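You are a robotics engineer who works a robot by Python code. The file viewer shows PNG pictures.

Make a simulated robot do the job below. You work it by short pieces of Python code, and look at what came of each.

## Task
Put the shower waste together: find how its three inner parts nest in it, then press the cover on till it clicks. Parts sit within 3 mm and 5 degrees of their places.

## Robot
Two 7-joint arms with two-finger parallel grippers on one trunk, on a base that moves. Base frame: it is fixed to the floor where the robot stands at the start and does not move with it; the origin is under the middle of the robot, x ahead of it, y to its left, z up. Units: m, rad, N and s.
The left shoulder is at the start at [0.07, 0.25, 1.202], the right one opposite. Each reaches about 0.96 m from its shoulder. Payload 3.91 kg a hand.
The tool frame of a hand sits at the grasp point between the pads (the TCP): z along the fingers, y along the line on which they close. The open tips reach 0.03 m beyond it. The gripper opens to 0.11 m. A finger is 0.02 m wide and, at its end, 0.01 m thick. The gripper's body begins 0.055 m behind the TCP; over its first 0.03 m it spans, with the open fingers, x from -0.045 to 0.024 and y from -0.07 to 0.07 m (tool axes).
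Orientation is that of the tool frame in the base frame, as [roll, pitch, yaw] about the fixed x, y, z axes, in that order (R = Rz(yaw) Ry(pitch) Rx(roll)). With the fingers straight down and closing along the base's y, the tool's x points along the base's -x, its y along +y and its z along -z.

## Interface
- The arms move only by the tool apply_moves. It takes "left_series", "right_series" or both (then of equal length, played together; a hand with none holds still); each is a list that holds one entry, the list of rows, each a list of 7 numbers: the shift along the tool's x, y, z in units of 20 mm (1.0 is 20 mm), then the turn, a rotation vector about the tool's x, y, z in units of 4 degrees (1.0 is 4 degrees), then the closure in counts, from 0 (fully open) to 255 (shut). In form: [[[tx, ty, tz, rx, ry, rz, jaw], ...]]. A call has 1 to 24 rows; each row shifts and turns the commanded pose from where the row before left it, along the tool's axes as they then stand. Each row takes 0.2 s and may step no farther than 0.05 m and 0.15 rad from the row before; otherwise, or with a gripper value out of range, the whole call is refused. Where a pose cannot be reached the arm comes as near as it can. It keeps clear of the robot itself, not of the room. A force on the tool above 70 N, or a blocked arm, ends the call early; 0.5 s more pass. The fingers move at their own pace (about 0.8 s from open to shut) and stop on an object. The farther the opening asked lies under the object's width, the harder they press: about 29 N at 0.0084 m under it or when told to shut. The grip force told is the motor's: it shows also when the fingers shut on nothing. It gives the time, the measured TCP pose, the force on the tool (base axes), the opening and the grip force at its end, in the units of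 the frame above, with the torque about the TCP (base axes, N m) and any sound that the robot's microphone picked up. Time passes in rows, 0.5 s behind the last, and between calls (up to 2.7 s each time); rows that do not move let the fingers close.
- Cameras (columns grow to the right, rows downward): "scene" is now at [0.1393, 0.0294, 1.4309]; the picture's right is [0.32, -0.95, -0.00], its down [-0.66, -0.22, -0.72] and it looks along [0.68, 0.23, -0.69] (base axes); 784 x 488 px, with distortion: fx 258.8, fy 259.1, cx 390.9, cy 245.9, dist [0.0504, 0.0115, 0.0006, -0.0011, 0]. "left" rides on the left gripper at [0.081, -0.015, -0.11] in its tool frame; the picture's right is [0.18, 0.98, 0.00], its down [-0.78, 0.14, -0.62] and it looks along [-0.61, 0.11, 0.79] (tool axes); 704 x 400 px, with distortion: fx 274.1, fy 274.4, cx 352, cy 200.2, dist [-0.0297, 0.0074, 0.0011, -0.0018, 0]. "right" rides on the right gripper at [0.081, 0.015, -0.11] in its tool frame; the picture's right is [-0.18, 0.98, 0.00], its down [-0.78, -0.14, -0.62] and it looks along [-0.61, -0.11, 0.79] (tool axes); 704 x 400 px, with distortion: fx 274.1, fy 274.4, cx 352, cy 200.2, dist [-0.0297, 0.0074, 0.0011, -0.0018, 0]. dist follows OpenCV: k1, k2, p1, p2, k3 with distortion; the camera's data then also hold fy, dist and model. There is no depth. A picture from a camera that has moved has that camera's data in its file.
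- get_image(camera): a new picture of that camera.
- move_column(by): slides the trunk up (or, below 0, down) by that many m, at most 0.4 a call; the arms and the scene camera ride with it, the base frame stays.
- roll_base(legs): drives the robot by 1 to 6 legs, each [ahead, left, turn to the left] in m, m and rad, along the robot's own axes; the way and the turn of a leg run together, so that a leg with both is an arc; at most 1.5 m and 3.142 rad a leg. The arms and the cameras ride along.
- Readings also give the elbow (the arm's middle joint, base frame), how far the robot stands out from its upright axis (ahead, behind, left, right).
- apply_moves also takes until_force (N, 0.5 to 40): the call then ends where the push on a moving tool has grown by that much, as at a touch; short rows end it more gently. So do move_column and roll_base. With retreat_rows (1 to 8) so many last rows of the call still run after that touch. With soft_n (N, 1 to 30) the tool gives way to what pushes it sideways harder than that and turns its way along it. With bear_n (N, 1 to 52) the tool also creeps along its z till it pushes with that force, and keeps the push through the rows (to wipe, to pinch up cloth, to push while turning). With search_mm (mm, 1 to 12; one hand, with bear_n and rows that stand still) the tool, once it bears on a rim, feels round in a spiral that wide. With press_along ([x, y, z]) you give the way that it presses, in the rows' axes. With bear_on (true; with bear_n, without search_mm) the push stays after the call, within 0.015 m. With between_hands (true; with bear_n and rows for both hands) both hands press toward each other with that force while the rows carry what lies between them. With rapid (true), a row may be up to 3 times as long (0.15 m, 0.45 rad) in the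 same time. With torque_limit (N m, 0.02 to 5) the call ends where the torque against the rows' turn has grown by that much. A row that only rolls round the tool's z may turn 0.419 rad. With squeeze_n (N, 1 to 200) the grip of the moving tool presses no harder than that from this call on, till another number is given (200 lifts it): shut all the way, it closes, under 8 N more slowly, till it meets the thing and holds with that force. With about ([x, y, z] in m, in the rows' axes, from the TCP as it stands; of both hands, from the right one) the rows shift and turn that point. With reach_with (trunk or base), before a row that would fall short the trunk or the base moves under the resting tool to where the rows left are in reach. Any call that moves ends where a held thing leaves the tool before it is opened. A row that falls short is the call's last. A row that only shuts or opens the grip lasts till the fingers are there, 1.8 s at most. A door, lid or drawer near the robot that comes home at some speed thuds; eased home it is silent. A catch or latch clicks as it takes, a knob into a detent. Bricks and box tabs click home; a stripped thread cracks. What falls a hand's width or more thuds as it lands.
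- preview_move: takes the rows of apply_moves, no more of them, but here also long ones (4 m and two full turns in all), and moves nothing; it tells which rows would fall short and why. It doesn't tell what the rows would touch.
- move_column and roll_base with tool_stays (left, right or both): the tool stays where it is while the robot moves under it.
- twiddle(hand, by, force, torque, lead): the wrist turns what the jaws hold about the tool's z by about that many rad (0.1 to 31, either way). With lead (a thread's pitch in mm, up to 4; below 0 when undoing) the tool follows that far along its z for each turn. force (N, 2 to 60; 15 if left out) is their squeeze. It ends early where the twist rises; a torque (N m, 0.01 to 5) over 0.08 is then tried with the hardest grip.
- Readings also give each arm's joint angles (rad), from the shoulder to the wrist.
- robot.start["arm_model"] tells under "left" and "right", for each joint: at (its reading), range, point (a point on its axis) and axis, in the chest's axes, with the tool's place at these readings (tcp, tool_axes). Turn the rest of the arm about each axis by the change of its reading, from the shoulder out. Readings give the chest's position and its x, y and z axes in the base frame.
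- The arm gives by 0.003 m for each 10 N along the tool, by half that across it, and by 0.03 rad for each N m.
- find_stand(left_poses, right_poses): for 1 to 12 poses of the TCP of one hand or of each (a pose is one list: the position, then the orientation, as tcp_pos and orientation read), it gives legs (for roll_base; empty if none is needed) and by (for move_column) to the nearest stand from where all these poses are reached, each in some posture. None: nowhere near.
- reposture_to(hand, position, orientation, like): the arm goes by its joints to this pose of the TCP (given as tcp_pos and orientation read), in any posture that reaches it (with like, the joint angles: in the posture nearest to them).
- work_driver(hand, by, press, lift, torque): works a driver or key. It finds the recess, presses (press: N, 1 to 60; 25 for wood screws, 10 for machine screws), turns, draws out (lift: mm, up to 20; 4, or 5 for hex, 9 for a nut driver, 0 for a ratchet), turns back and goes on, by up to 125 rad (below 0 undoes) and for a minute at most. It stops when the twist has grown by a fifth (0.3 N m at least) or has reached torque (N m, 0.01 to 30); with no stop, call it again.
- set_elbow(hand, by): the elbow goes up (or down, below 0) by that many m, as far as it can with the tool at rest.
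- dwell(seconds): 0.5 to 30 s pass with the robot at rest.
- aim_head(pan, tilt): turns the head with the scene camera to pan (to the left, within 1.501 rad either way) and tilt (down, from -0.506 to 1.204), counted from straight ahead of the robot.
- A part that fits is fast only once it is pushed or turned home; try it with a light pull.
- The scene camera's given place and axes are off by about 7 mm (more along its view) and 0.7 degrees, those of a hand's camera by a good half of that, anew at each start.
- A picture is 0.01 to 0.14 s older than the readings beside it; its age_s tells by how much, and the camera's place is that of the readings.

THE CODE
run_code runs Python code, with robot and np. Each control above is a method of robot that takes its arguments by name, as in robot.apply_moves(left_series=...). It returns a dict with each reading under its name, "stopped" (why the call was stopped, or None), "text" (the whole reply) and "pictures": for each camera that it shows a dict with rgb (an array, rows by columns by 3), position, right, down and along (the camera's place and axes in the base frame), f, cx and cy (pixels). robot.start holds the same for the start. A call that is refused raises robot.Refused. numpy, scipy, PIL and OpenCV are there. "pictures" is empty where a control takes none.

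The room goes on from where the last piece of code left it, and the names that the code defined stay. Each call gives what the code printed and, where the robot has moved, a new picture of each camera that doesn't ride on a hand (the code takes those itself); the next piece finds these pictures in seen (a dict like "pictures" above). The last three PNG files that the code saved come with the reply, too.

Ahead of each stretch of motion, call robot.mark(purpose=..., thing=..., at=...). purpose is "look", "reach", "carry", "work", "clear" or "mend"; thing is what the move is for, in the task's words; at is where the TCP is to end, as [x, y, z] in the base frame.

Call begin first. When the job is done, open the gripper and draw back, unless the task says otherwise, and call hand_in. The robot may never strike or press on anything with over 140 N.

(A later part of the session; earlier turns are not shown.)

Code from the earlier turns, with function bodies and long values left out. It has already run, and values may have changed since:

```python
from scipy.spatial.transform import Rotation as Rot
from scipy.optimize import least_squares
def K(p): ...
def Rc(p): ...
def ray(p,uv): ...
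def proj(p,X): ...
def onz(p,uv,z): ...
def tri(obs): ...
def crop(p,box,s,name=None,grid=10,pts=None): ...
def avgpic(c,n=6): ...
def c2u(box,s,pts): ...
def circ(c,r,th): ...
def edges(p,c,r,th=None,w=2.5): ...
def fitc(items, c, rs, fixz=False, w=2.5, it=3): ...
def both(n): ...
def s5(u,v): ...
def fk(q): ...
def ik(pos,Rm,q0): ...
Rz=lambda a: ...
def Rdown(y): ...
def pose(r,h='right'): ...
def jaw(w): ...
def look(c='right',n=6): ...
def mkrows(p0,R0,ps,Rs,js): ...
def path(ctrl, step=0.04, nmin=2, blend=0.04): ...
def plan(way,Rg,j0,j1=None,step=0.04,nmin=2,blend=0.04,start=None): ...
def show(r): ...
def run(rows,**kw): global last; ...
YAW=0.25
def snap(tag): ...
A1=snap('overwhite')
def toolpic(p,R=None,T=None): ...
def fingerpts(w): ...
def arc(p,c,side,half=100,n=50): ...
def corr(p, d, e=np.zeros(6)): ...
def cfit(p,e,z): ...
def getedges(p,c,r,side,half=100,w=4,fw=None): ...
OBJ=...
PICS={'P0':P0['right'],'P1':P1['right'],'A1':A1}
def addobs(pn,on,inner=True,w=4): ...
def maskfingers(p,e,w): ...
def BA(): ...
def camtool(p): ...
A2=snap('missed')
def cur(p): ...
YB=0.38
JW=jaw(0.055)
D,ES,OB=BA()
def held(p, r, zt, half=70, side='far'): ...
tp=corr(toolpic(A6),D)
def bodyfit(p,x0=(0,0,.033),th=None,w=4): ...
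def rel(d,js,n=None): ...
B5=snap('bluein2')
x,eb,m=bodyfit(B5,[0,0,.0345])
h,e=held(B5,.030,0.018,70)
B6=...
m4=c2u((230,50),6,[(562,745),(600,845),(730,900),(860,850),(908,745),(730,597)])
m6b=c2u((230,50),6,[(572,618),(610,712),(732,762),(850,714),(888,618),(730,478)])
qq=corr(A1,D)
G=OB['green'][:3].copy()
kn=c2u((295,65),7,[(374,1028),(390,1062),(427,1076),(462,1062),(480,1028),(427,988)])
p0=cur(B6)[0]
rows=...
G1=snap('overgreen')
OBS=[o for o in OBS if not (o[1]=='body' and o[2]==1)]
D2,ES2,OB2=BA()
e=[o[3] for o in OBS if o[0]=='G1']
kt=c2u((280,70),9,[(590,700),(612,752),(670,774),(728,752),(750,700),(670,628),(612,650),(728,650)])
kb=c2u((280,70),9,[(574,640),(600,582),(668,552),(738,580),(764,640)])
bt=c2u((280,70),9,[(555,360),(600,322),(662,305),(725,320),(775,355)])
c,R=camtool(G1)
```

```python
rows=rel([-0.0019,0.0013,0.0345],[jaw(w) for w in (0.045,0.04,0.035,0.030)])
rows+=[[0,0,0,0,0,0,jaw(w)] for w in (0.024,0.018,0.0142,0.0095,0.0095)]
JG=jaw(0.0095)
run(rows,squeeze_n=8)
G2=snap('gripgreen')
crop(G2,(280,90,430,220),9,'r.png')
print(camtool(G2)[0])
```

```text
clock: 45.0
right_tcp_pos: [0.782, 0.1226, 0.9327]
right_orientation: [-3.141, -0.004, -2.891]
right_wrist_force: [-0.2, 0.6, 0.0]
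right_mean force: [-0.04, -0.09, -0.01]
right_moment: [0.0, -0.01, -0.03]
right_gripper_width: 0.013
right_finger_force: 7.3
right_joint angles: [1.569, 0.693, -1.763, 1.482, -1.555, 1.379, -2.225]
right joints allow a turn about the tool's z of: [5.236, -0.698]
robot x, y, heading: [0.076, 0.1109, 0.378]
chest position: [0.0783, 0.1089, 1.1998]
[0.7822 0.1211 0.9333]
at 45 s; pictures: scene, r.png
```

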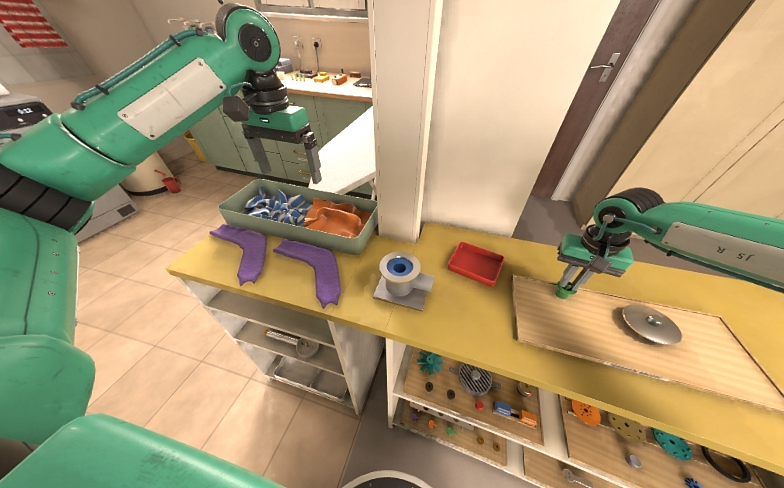

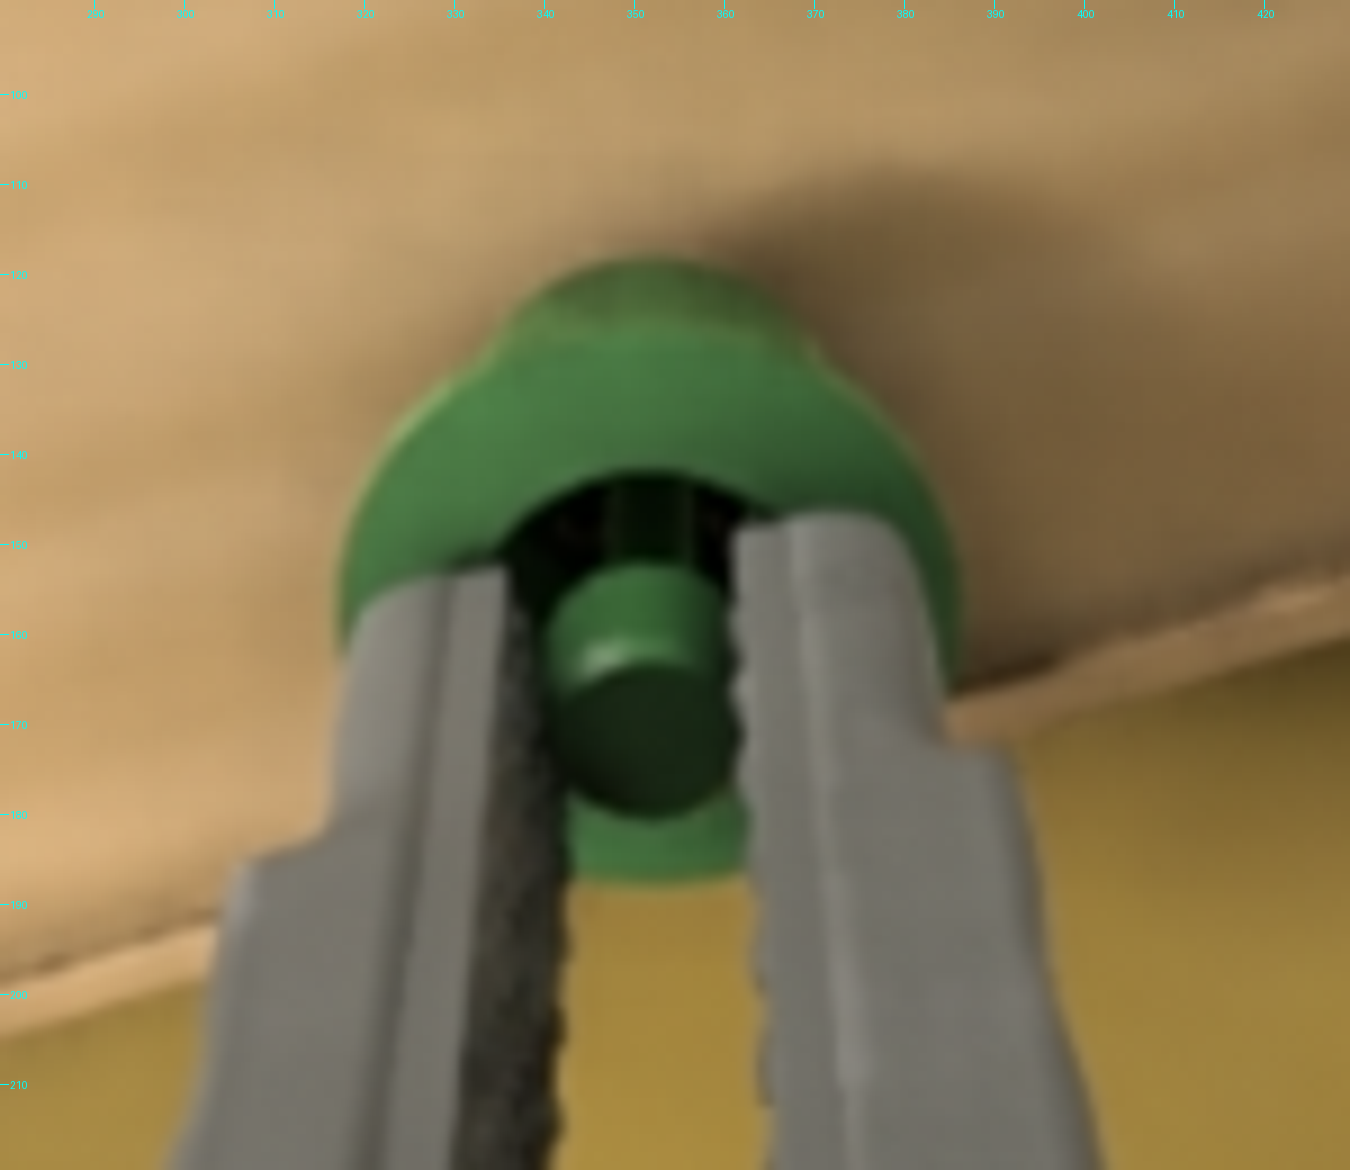

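```python
B=np.array([0.542,0.4514,0.9425])
robot.mark(purpose='carry',thing='green hair basket (third inner part)',at=[B[0],B[1],0.975])
p0=cur(G2)[0]
rows=plan([[p0[0],p0[1],1.035],[B[0],B[1]-.001,1.024]],Rdown(YB),JG,step=0.049,blend=0.08,start=cur(G2))
print(len(rows))
run(rows)
G3=snap('greenover')
c,R=camtool(G3);print(c,Rot.from_matrix(R).as_euler('xyz'))
x,eb,m=bodyfit(G3,R.T@(B-c),np.r_[np.linspace(35,115,28),np.linspace(-115,-35,28)]);print('body',x,c+R@x,m)
es=[eb]
for p in (G2,G3):
    a=np.arctan2(-tp['position'][1],-tp['position'][0])
    e=edges(tp,[0,0,.0355],.0206,a+np.radians(np.r_[np.linspace(-10,10,8),np.linspace(100,118,8),np.linspace(-118,-100,8)]),2)
    e2=edges(tp,[0,0,.066],.013,a+np.pi+np.radians(np.linspace(-50,50,20)),2.5)
    print(cfit(tp,e,.0355)[0],cfit(tp,e2,.066)[0],e2.mean(0),len(e2)); es+=[e,e2]
crop(G3,(260,40,450,210),7,'r.png',pts=np.concatenate([es[0]]+es[-2:]))
```

```text
15
clock: 49.0
right_tcp_pos: [0.5425, 0.4512, 1.0246]
right_orientation: [-3.141, 0.002, -2.772]
right_wrist_force: [-0.6, 0.7, 0.0]
right_moment: [-0.02, 0.01, -0.02]
right_gripper_width: 0.013
right_finger_force: 7.6
right_joint angles: [1.681, -0.038, -1.67, 1.347, -1.445, 1.492, -1.761]
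right joints allow a turn about the tool's z of: [4.887, -1.222]
robot x, y, heading: [0.076, 0.1109, 0.378]
chest position: [0.0778, 0.1121, 1.2001]
[0.5424 0.4502 1.0231] [-3.141   0.0002 -2.7695]
body [0.0012 0.001  0.082 ] [0.5409 0.4507 0.9412] 0.07665232998763788
[-0.0045 -0.0011  0.0218] [-0.0052 -0.0006  0.0174] [352.4602 122.951 ] 19
[-0.0045 -0.0011  0.0218] [-0.0052 -0.0006  0.0174] [352.4602 122.951 ] 19
at 49 s; pictures: scene, r.png
```

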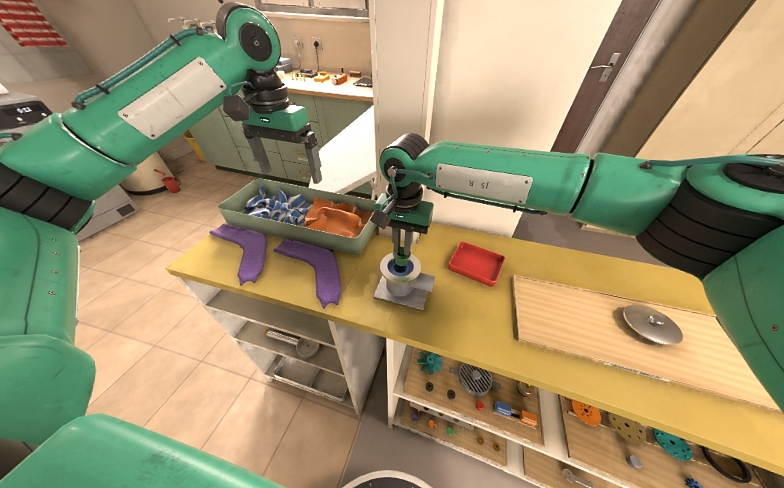

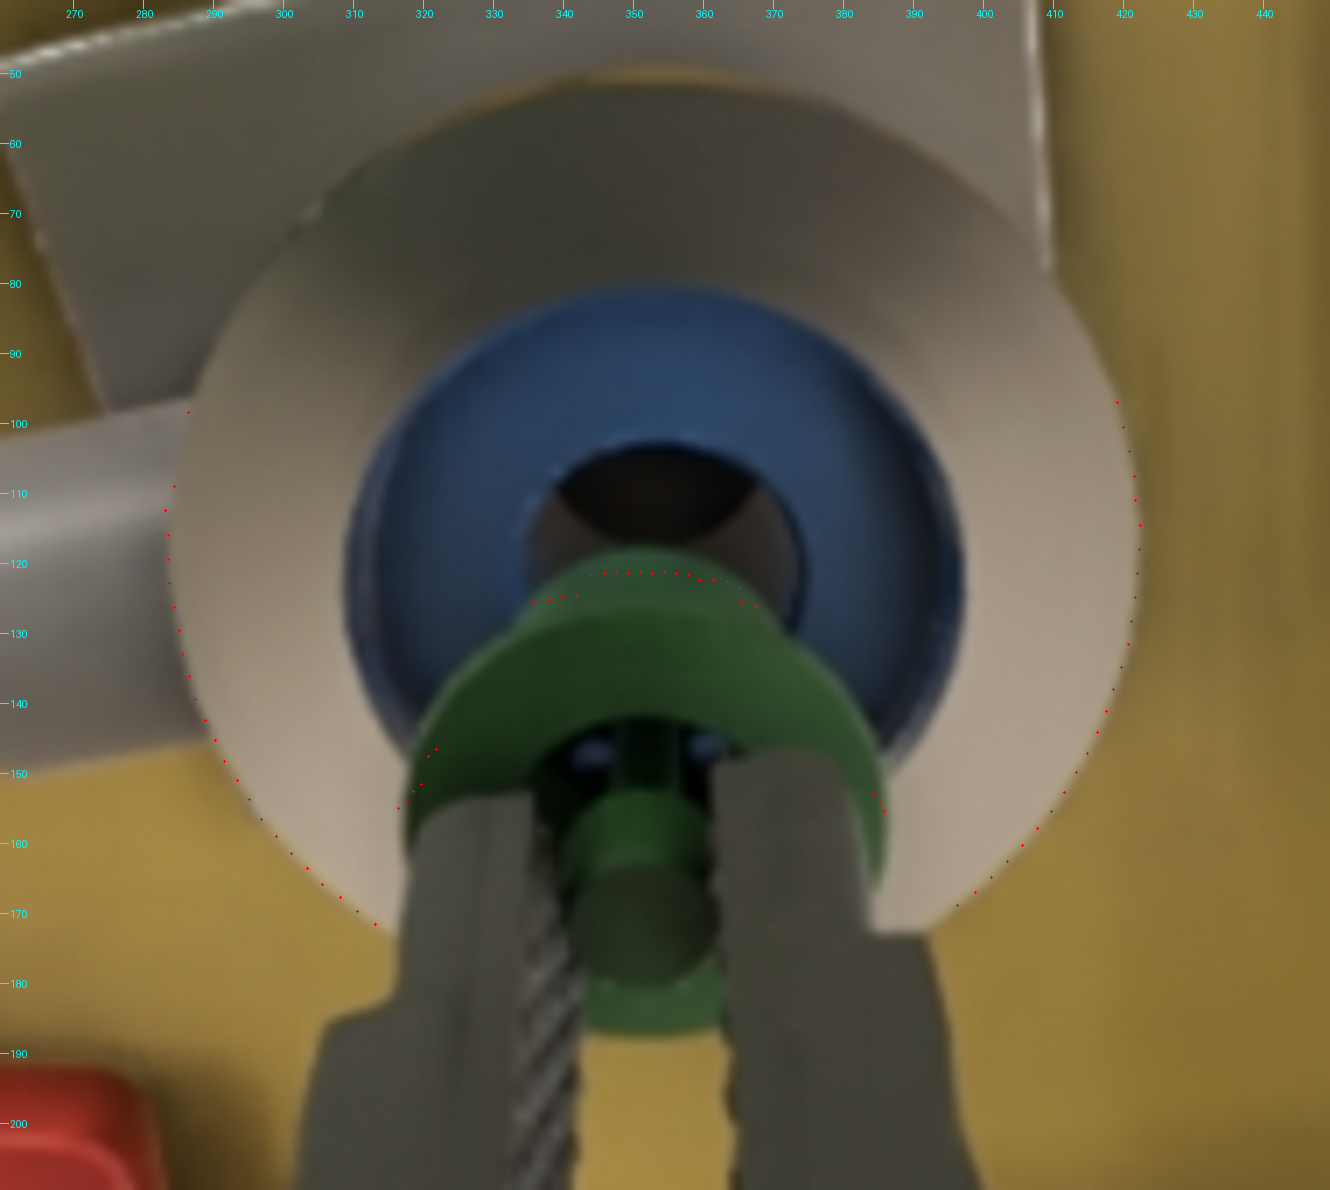

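```python
for p in (G2,G3):
    t_=corr(toolpic(p),D)
    e=edges(t_,[0,0,.0355],.0206,a+np.radians(np.r_[np.linspace(-10,10,8),np.linspace(100,118,8),np.linspace(-118,-100,8)]),2)
    e2=edges(t_,[0,0,.066],.013,a+np.pi+np.radians(np.linspace(-50,50,20)),2.5)
    print(cfit(t_,e,.0355)[0],cfit(t_,e2,.066)[0],e2.mean(0),len(e2))
e3=getedges(t_,[0.001,0.001,.0875],.0148,'near',85,3)
for z in (0.087,0.088,0.089,0.09):print(z,cfit(t_,e3,z)[0])
crop(G3,(290,70,420,200),9,'r.png',pts=np.r_[e,e2,e3])
```

```text
[0.0007 0.     0.0206] [ 0.0033 -0.0005  0.0112] [350.8467 121.2188] 19
[0.0006 0.0001 0.0206] [0.0003 0.0001 0.0141] [351.8906 120.5999] 20
0.087 [0.0016 0.0022 0.0155]
0.088 [0.0012 0.0021 0.0156]
0.089 [0.0008 0.002  0.0157]
0.09 [0.0004 0.002  0.0157]
at 49 s; pictures: r.png
```

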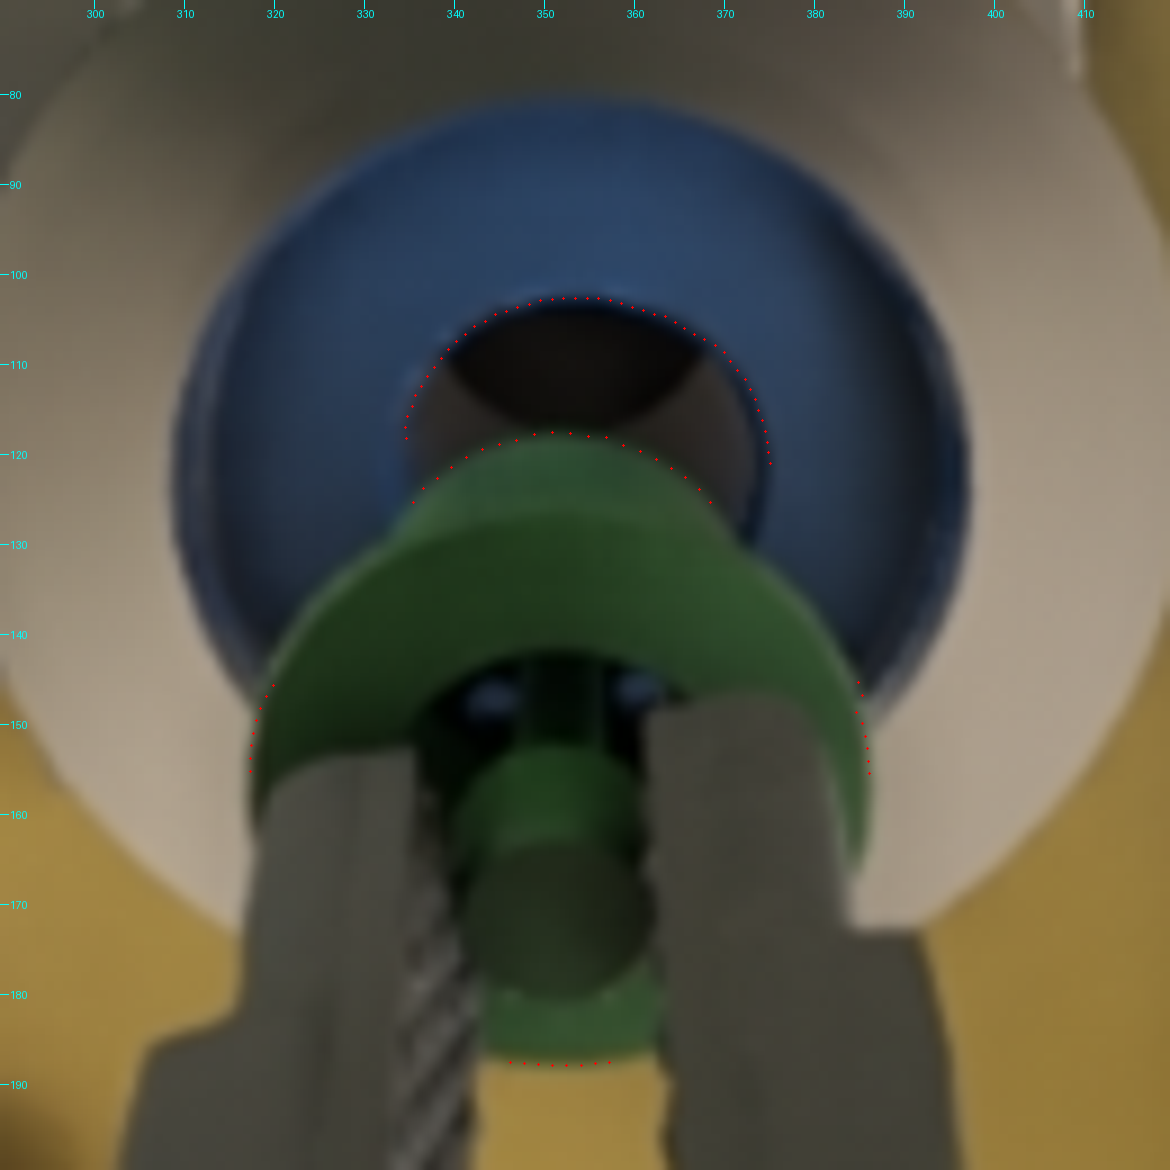

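```python
run(rel([0.0003,0.0019,0.017],[JG]*3))
G4=snap('greennear')
TH=np.r_[np.linspace(35,115,28),np.linspace(-115,-35,28)]
x,eb,m=bodyfit(G4,[0.001,-0.001,0.065],TH);print('body',x,m)
off=x[:2]+np.array([0,0.0008])-np.array([0.0007,0.0001]);print('off',off)
if np.linalg.norm(off)<0.003:
    dz=x[2]+0.006-0.0355-0.002+0.003
    n=int(np.ceil(dz/0.005))
    rows=[[0,0,dz/n/.02,0,0,0,JG] for _ in range(n)]
    rows=[[off[0]/.02,off[1]/.02,0.05,0,0,0,JG]]+rows
    run([[float(v) for v in r_] for r_ in rows],until_force=2.5)
    G5=snap('greenin')
    x,eb,m=bodyfit(G5,[0.001,-0.001,0.9425-0.9425+camtool(G5)[0][2]-0.942],np.r_[np.linspace(20,115,30),np.linspace(-115,-20,30)]);print('body',x,m)
    crop(G5,(230,50,480,240),6,'r.png',pts=eb)
    L9=look('left');crop(L9,(0,0,260,130),5,'l.png')
```

```text
clock: 49.9
right_tcp_pos: [0.5427, 0.4525, 1.0076]
right_orientation: [-3.141, 0.0, -2.772]
right_wrist_force: [0.1, 0.4, -0.2]
right_moment: [-0.05, -0.01, 0.0]
right_gripper_width: 0.013
right_finger_force: 6.9
right_joint angles: [1.656, -0.047, -1.686, 1.339, -1.463, 1.471, -1.761]
right joints allow a turn about the tool's z of: [4.887, -1.222]
robot x, y, heading: [0.076, 0.1109, 0.378]
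chest position: [0.0779, 0.1122, 1.2001]
body [ 0.0013 -0.0011  0.0643] 0.07612720244132287
off [ 0.0006 -0.0004]
clock: 52.4
right_tcp_pos: [0.5429, 0.4515, 0.9742]
right_orientation: [-3.141, 0.0, -2.772]
right_wrist_force: [0.4, 0.2, 0.3]
right_moment: [-0.02, -0.02, -0.02]
right_gripper_width: 0.013
right_finger_force: 7.1
right_joint angles: [1.616, -0.049, -1.716, 1.339, -1.496, 1.435, -1.758]
right joints allow a turn about the tool's z of: [5.061, -1.222]
robot x, y, heading: [0.076, 0.1109, 0.378]
chest position: [0.0779, 0.1122, 1.2]
stopped in row 9 (right hand): the force on the tool changed by as much as was asked; the commanded pose now lies on the row's line, as far along as the tool got
body [ 0.0011 -0.0005  0.0334] 0.06549237209300604
at 52 s; pictures: scene, r.png, l.png
```

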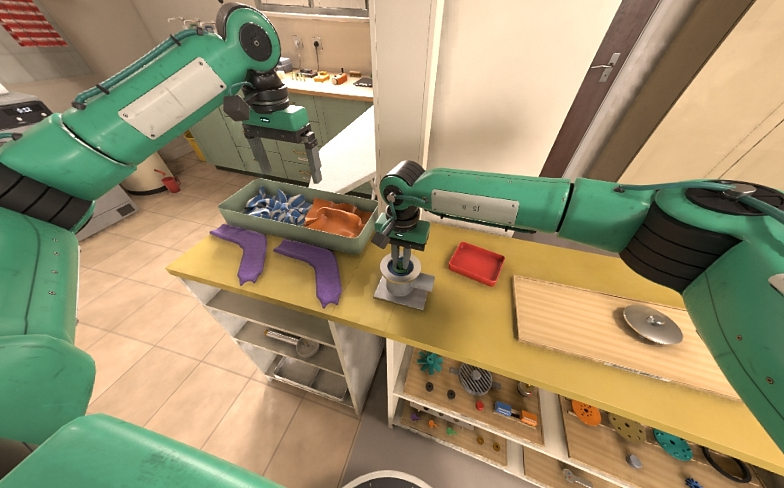

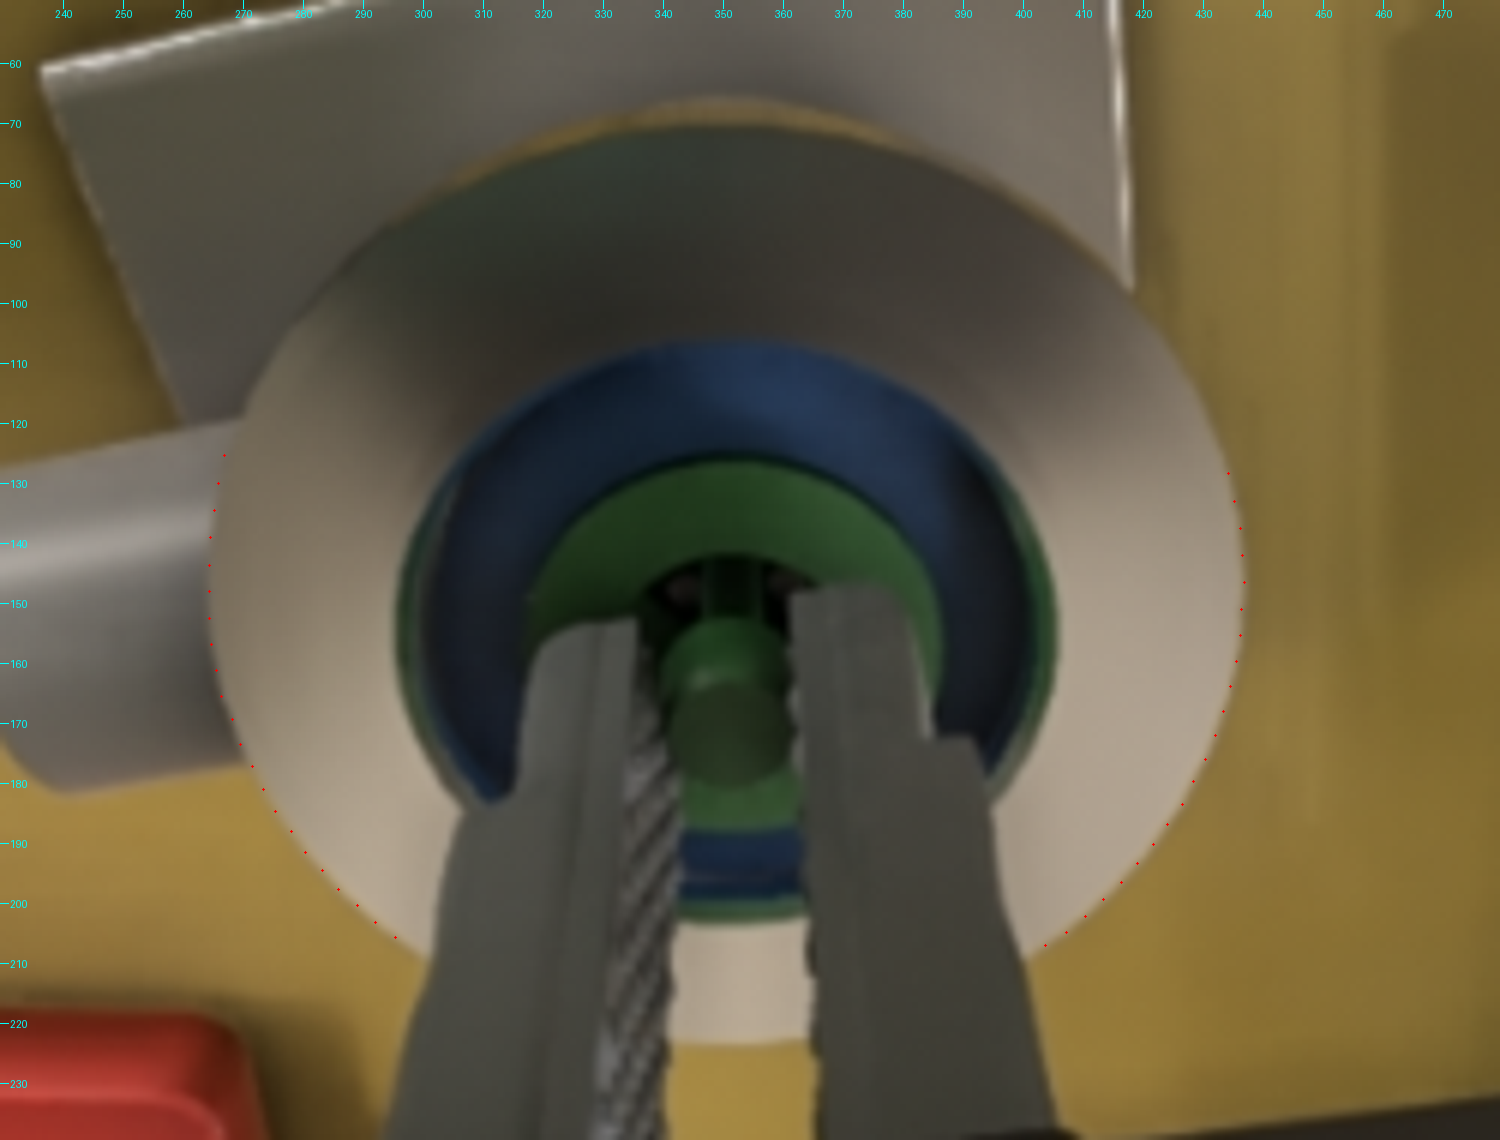

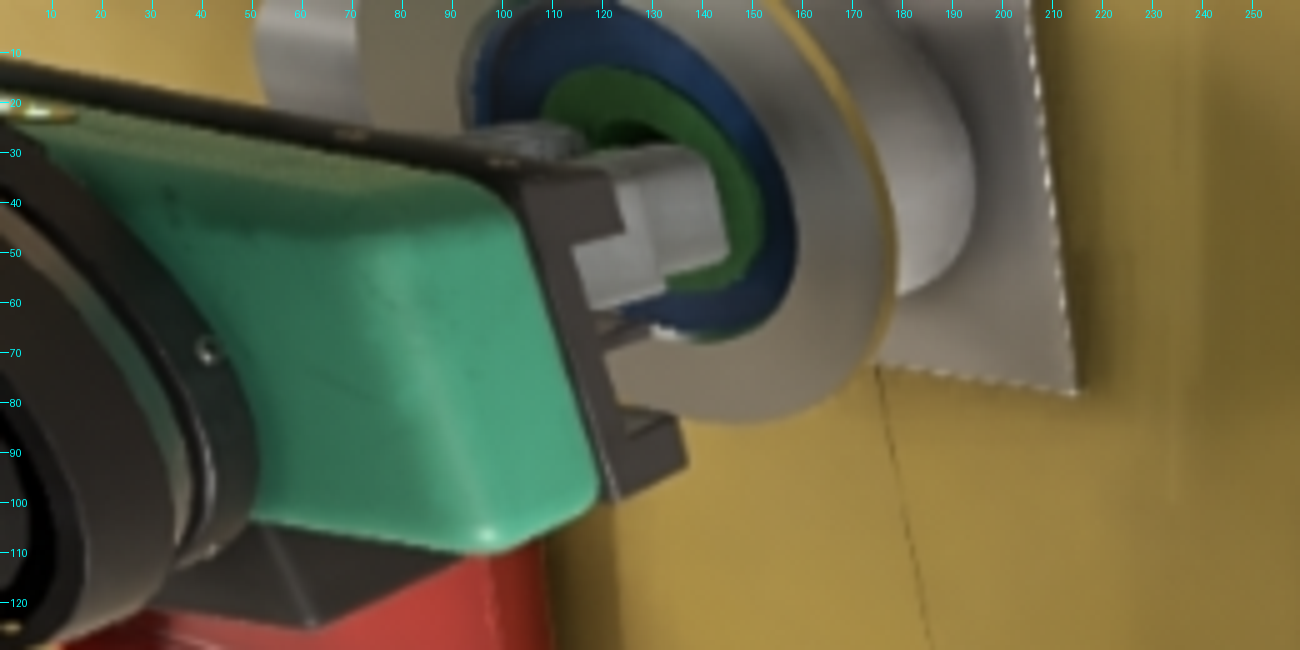

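```python
robot.mark(purpose='clear',thing='green hair basket (third inner part)',at=[0.542,0.4515,1.02])
run([[0,0,0,0,0,0,jaw(0.018)],[0,0,0,0,0,0,jaw(0.026)]])
G6=snap('greenreleased')
crop(G6,(230,50,480,240),6,'r.png')
CV=OB2['cover'][:3].copy()
q1=corr(A1,D2,ES2['A1']);q2=corr(A2,D2,ES2['A2'])
kt=c2u((80,140),7,[(673,500),(700,550),(765,575),(820,560),(825,525),(785,490),(725,476)])
kb=c2u((80,140),7,[(725,412),(772,391),(830,404),(866,440),(878,475)])
for z in (0.90,0.905,0.91):print('top',z,cfit(q1,kt,z)[0])
for z in (0.885,0.89,0.895):print('base',z,cfit(q1,kb,z)[0])
ft=c2u((110,60),7,[(432,888),(488,898),(765,1058),(790,1085)])
X=onz(q2,ft,0.866);print(X,np.linalg.norm(X[:,:2]-CV[:2],axis=1),np.degrees(np.arctan2(X[:,1]-CV[1],X[:,0]-CV[0])))
p=dict(A2);p['rgb']=(255*(A2['rgb']/255.)**.55).astype(np.uint8)
crop(p,(105,165,260,275),9,'l.png')
```

```text
clock: 53.1
right_tcp_pos: [0.5426, 0.4517, 0.9741]
right_orientation: [3.141, -0.002, -2.77]
right_wrist_force: [0.5, 0.0, -1.0]
right_mean force: [0.06, -0.35, -0.18]
right_moment: [0.01, 0.02, -0.03]
right_gripper_width: 0.026
right_finger_force: 0.1
right_joint angles: [1.616, -0.051, -1.716, 1.335, -1.494, 1.436, -1.759]
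right joints allow a turn about the tool's z of: [5.061, -1.222]
robot x, y, heading: [0.076, 0.1109, 0.378]
chest position: [0.0778, 0.1121, 1.2001]
top 0.9 [ 0.8068 -0.0375  0.0096]
top 0.905 [ 0.8021 -0.0338  0.0093]
top 0.91 [ 0.7974 -0.0301  0.0091]
base 0.885 [ 0.8058 -0.0373  0.0106]
base 0.89 [ 0.8015 -0.0339  0.0103]
base 0.895 [ 0.7971 -0.0304  0.0101]
[[ 0.7662 -0.0353  0.866 ]
 [ 0.7673 -0.029   0.866 ]
 [ 0.7907 -0.0011  0.866 ]
 [ 0.7951  0.0011  0.866 ]] [0.0355 0.0348 0.0351 0.0361] [-178.4381  171.0797  108.2624  100.4572]
at 53 s; pictures: scene, r.png, l.png
```

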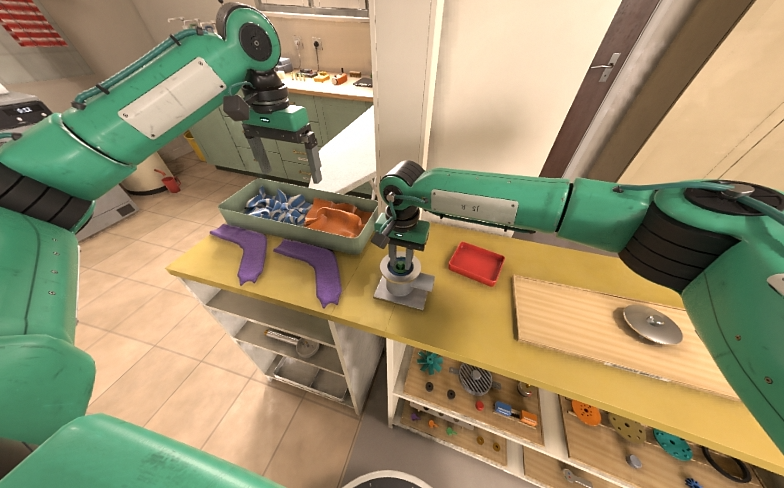

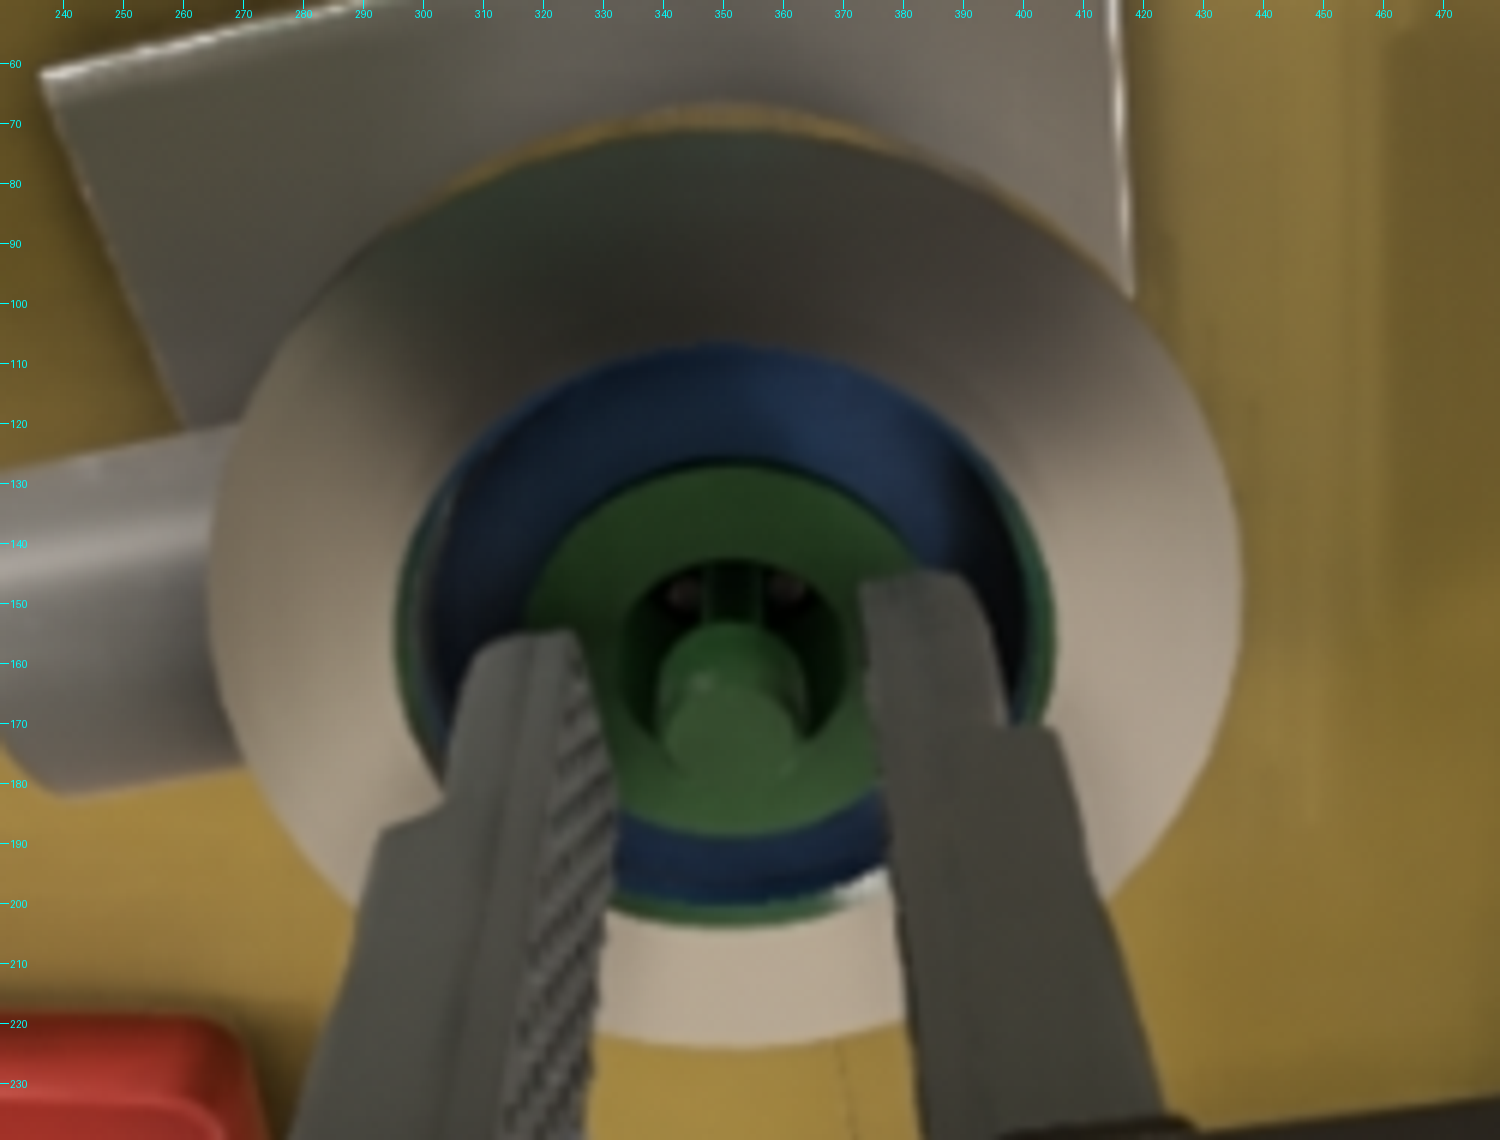

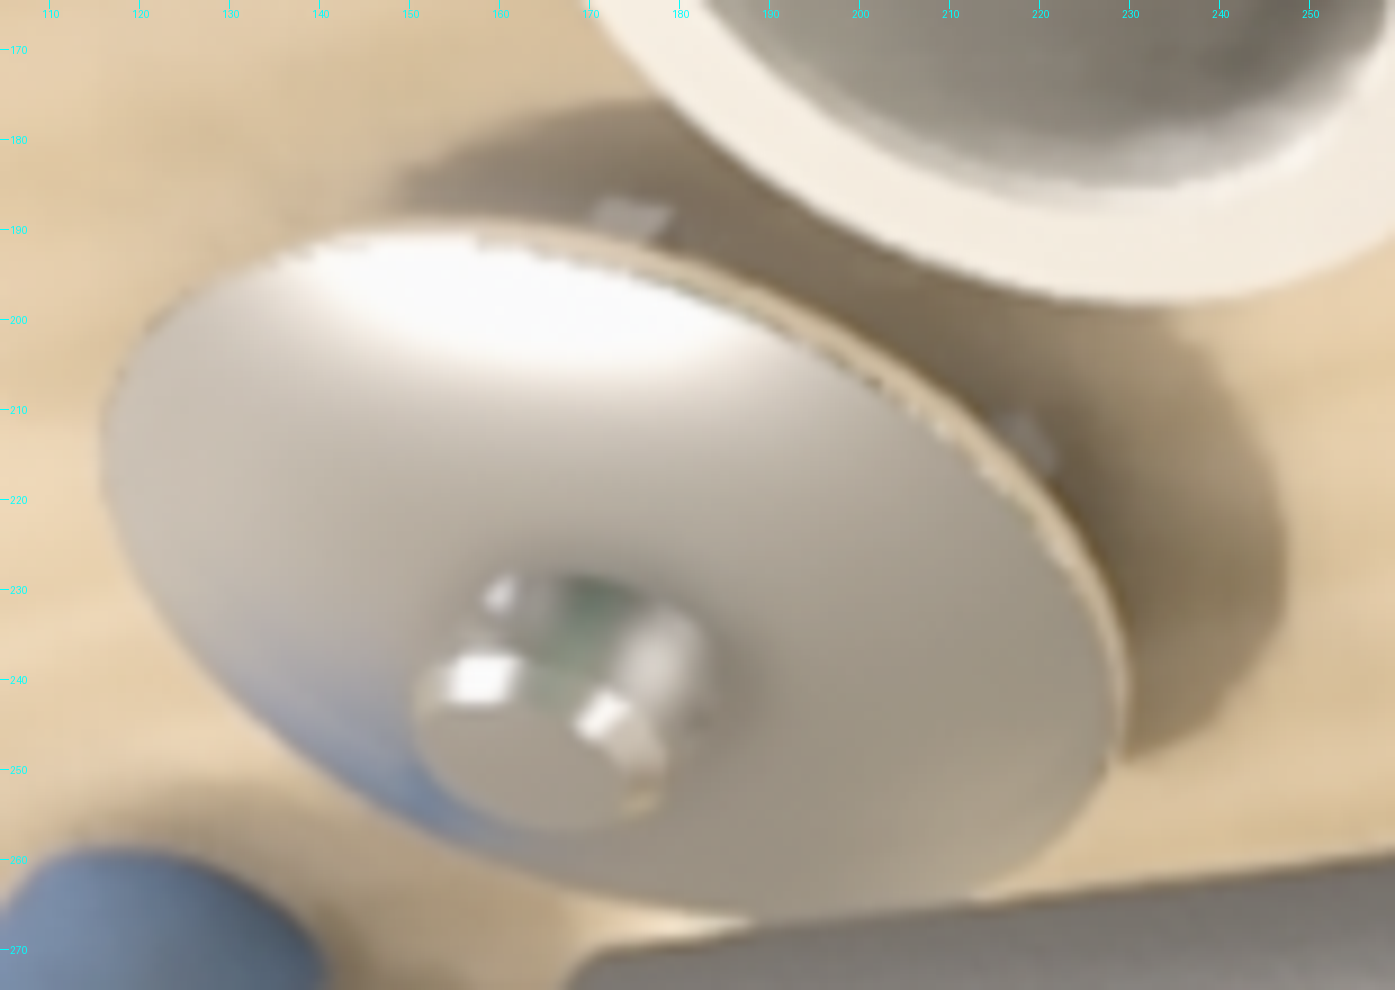

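```python
robot.mark(purpose='reach',thing='cover',at=[CV[0],CV[1],0.924])
YC=0.15
p0=cur(G6)[0]
rows=plan([[p0[0],p0[1],1.03],[CV[0]+.001,CV[1]+.001,1.01],[CV[0]+.001,CV[1]+.001,0.963]],Rdown(YC),jaw(0.026),jaw(0.05),step=0.049,blend=0.05,start=cur(G6))
print(len(rows))
run(rows)
C1=snap('overcover')
c,R=camtool(C1);print(c,Rot.from_matrix(R).as_euler('xyz'))
x0=R.T@(CV-c);print(x0)
t_=corr(toolpic(C1),D)
e=getedges(t_,x0,.0456,'far',125,5,C1['w'])
for z in x0[2]+np.array([-.002,0,.002]): print(z,cfit(t_,e,z)[0],np.std(cfit(t_,e,z)[1]))
crop(C1,(250,35,460,215),7,'r.png',pts=e)
```

```text
20
clock: 58.0
right_tcp_pos: [0.8032, -0.0318, 0.9631]
right_orientation: [3.139, 0.0, -2.988]
right_wrist_force: [0.1, 0.5, -0.5]
right_moment: [0.02, -0.01, 0.02]
right_gripper_width: 0.0492
right_finger_force: 0.1
right_joint angles: [1.62, 1.004, -1.756, 1.567, -1.543, 1.421, -2.358]
right joints allow a turn about the tool's z of: [5.236, -0.524]
robot x, y, heading: [0.076, 0.1109, 0.378]
chest position: [0.0774, 0.1085, 1.1989]
[ 0.8029 -0.0321  0.9631] [ 3.1394 -0.0002 -2.9869]
[ 0.0015 -0.0022  0.0769]
0.07487253068539011 [ 0.0019 -0.0015  0.0452] 0.12726841332497718
0.07687253068539011 [ 0.0011 -0.0017  0.0457] 0.12866528942120503
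0.07887253068539012 [ 0.0002 -0.0019  0.0462] 0.1300622446383712
at 58 s; pictures: scene, r.png
```

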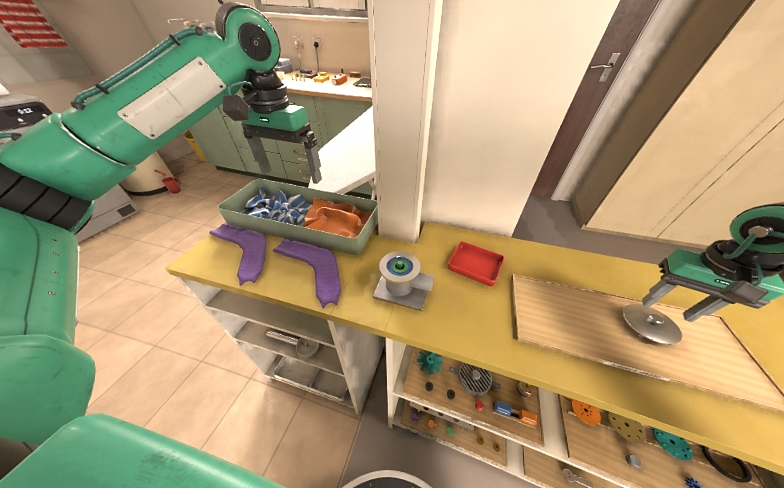

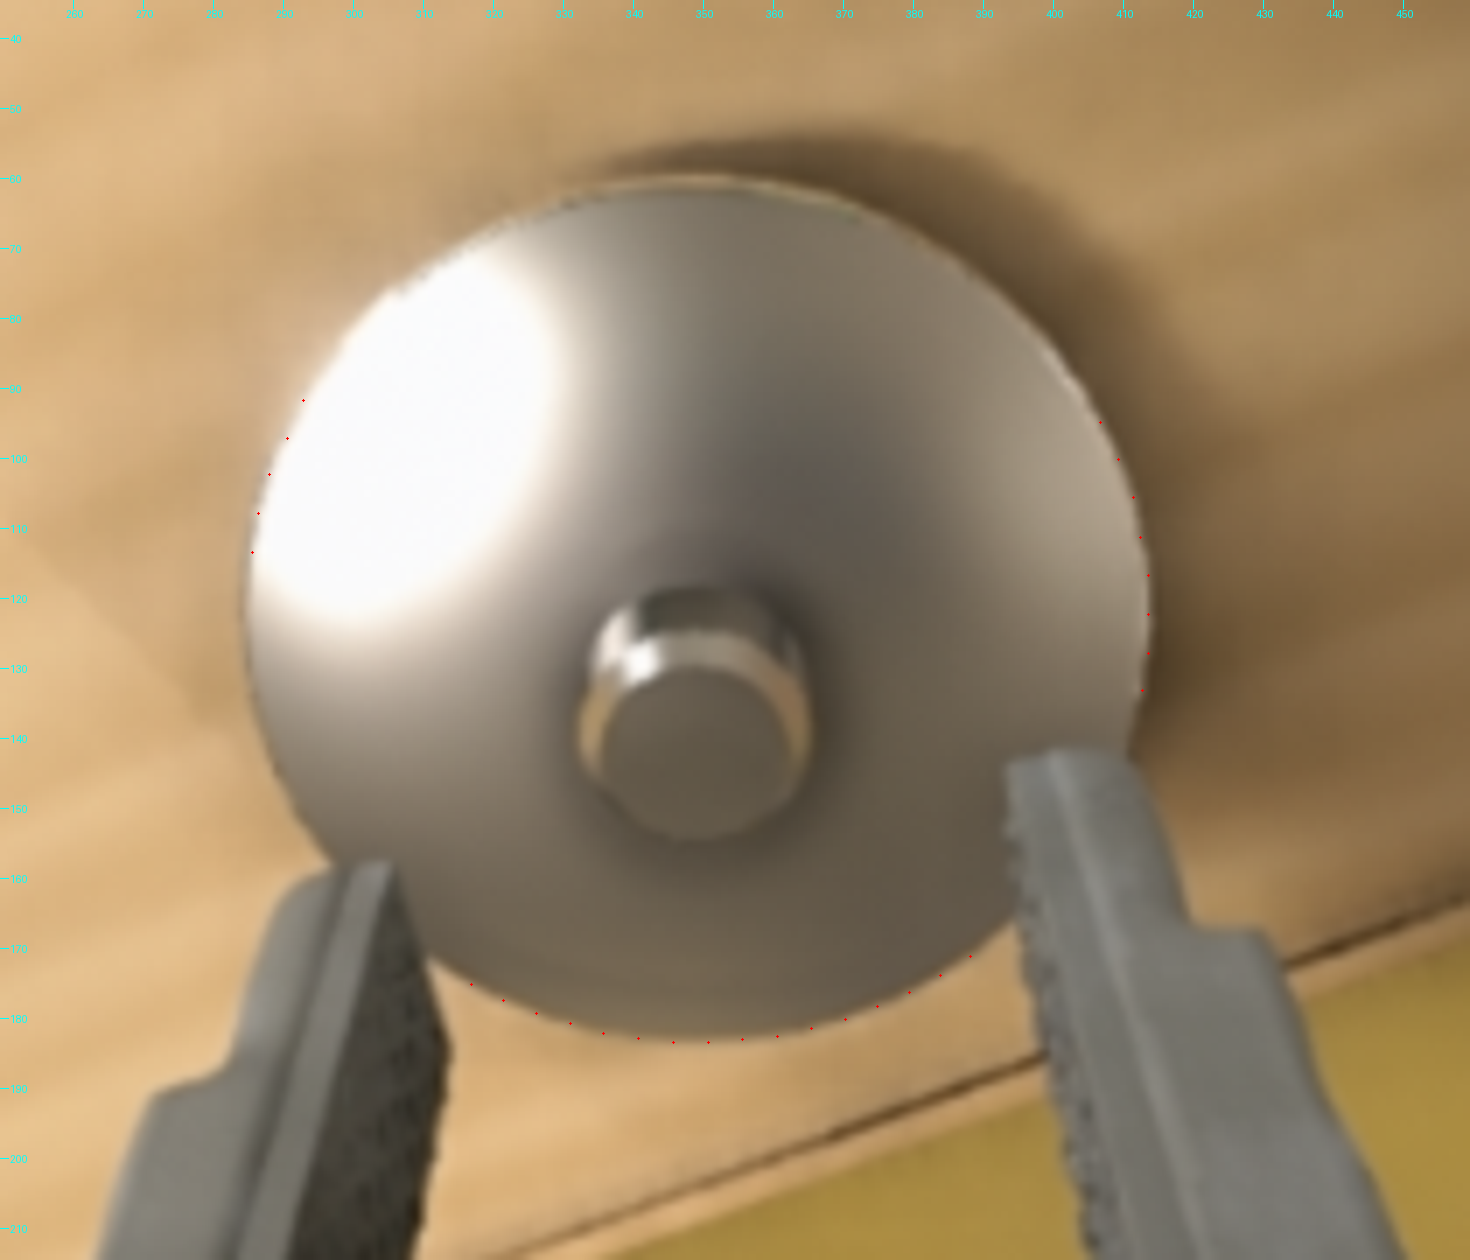

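```python
kb=c2u((250,35),7,[(590,665),(612,615),(655,590),(700,585),(760,600),(795,640),(805,680)])
kt=c2u((250,35),7,[(600,748),(630,690),(698,665),(765,690),(793,748),(765,815),(698,840),(630,815)])
for z in (0.071,0.073,0.075):print('base',z,cfit(t_,kb,z)[0])
for z in (0.056,0.058,0.06):print('top',z,cfit(t_,kt,z)[0])
rows=rel([0.0008,-0.0016,0.038],[jaw(w) for w in (0.047,0.043,0.039,0.035)])
rows+=[[0,0,0,0,0,0,jaw(w)] for w in (0.030,0.025,0.021,0.017,0.013,0.013)]
JC=jaw(0.013)
run(rows,squeeze_n=22)
C2=snap('gripcover')
print(camtool(C2)[0],Rot.from_matrix(camtool(C2)[1]).as_euler('xyz'))
def coverfit(p,x0=(0,0,.039),w=4):
    t=corr(toolpic(p),D);a=np.arctan2(-t['position'][1],-t['position'][0]);x=np.array(x0,float)
    th=np.r_[np.linspace(-6,6,8),np.linspace(30,120,30),np.linspace(-120,-30,30)]
    for ww in (w,2,1.5):
        e=maskfingers(p,edges(t,x,.0457,a+np.radians(th),ww),p['w'])
        s=least_squares(lambda x:(np.linalg.norm(onz(t,e,x[2])[:,:2]-x[:2],axis=1)-.0457)*1000,x,loss='soft_l1',f_scale=.15,x_scale=.001);x=s.x
    return x,e,np.median(abs(s.fun))
h,e,m=coverfit(C2);print(h,m)
crop(C2,(230,50,480,240),6,'r.png',pts=e)
```

```text
base 0.071 [ 0.0021 -0.0016  0.0108]
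base 0.073 [ 0.0012 -0.0018  0.0109]
base 0.075 [ 0.0004 -0.002   0.0111]
top 0.056 [ 0.0021 -0.0014  0.0089]
top 0.058 [ 0.0011 -0.0016  0.009 ]
top 0.06 [ 0.0002 -0.0018  0.0092]
clock: 60.4
right_tcp_pos: [0.8042, -0.0343, 0.9249]
right_orientation: [3.135, 0.001, -2.989]
right_wrist_force: [-0.3, 0.7, 0.4]
right_mean force: [0.02, 0.42, 0.01]
right_moment: [0.02, 0.02, -0.03]
right_gripper_width: 0.0209
right_finger_force: 19.7
right_joint angles: [1.559, 0.998, -1.766, 1.553, -1.573, 1.356, -2.363]
right joints allow a turn about the tool's z of: [5.236, -0.524]
robot x, y, heading: [0.076, 0.1109, 0.378]
chest position: [0.0774, 0.1085, 1.1989]
[ 0.8026 -0.035   0.9258] [ 3.1353 -0.0007 -2.9861]
[ 0.0003 -0.0003  0.0388] 0.14138759613001317
at 60 s; pictures: scene, r.png
```

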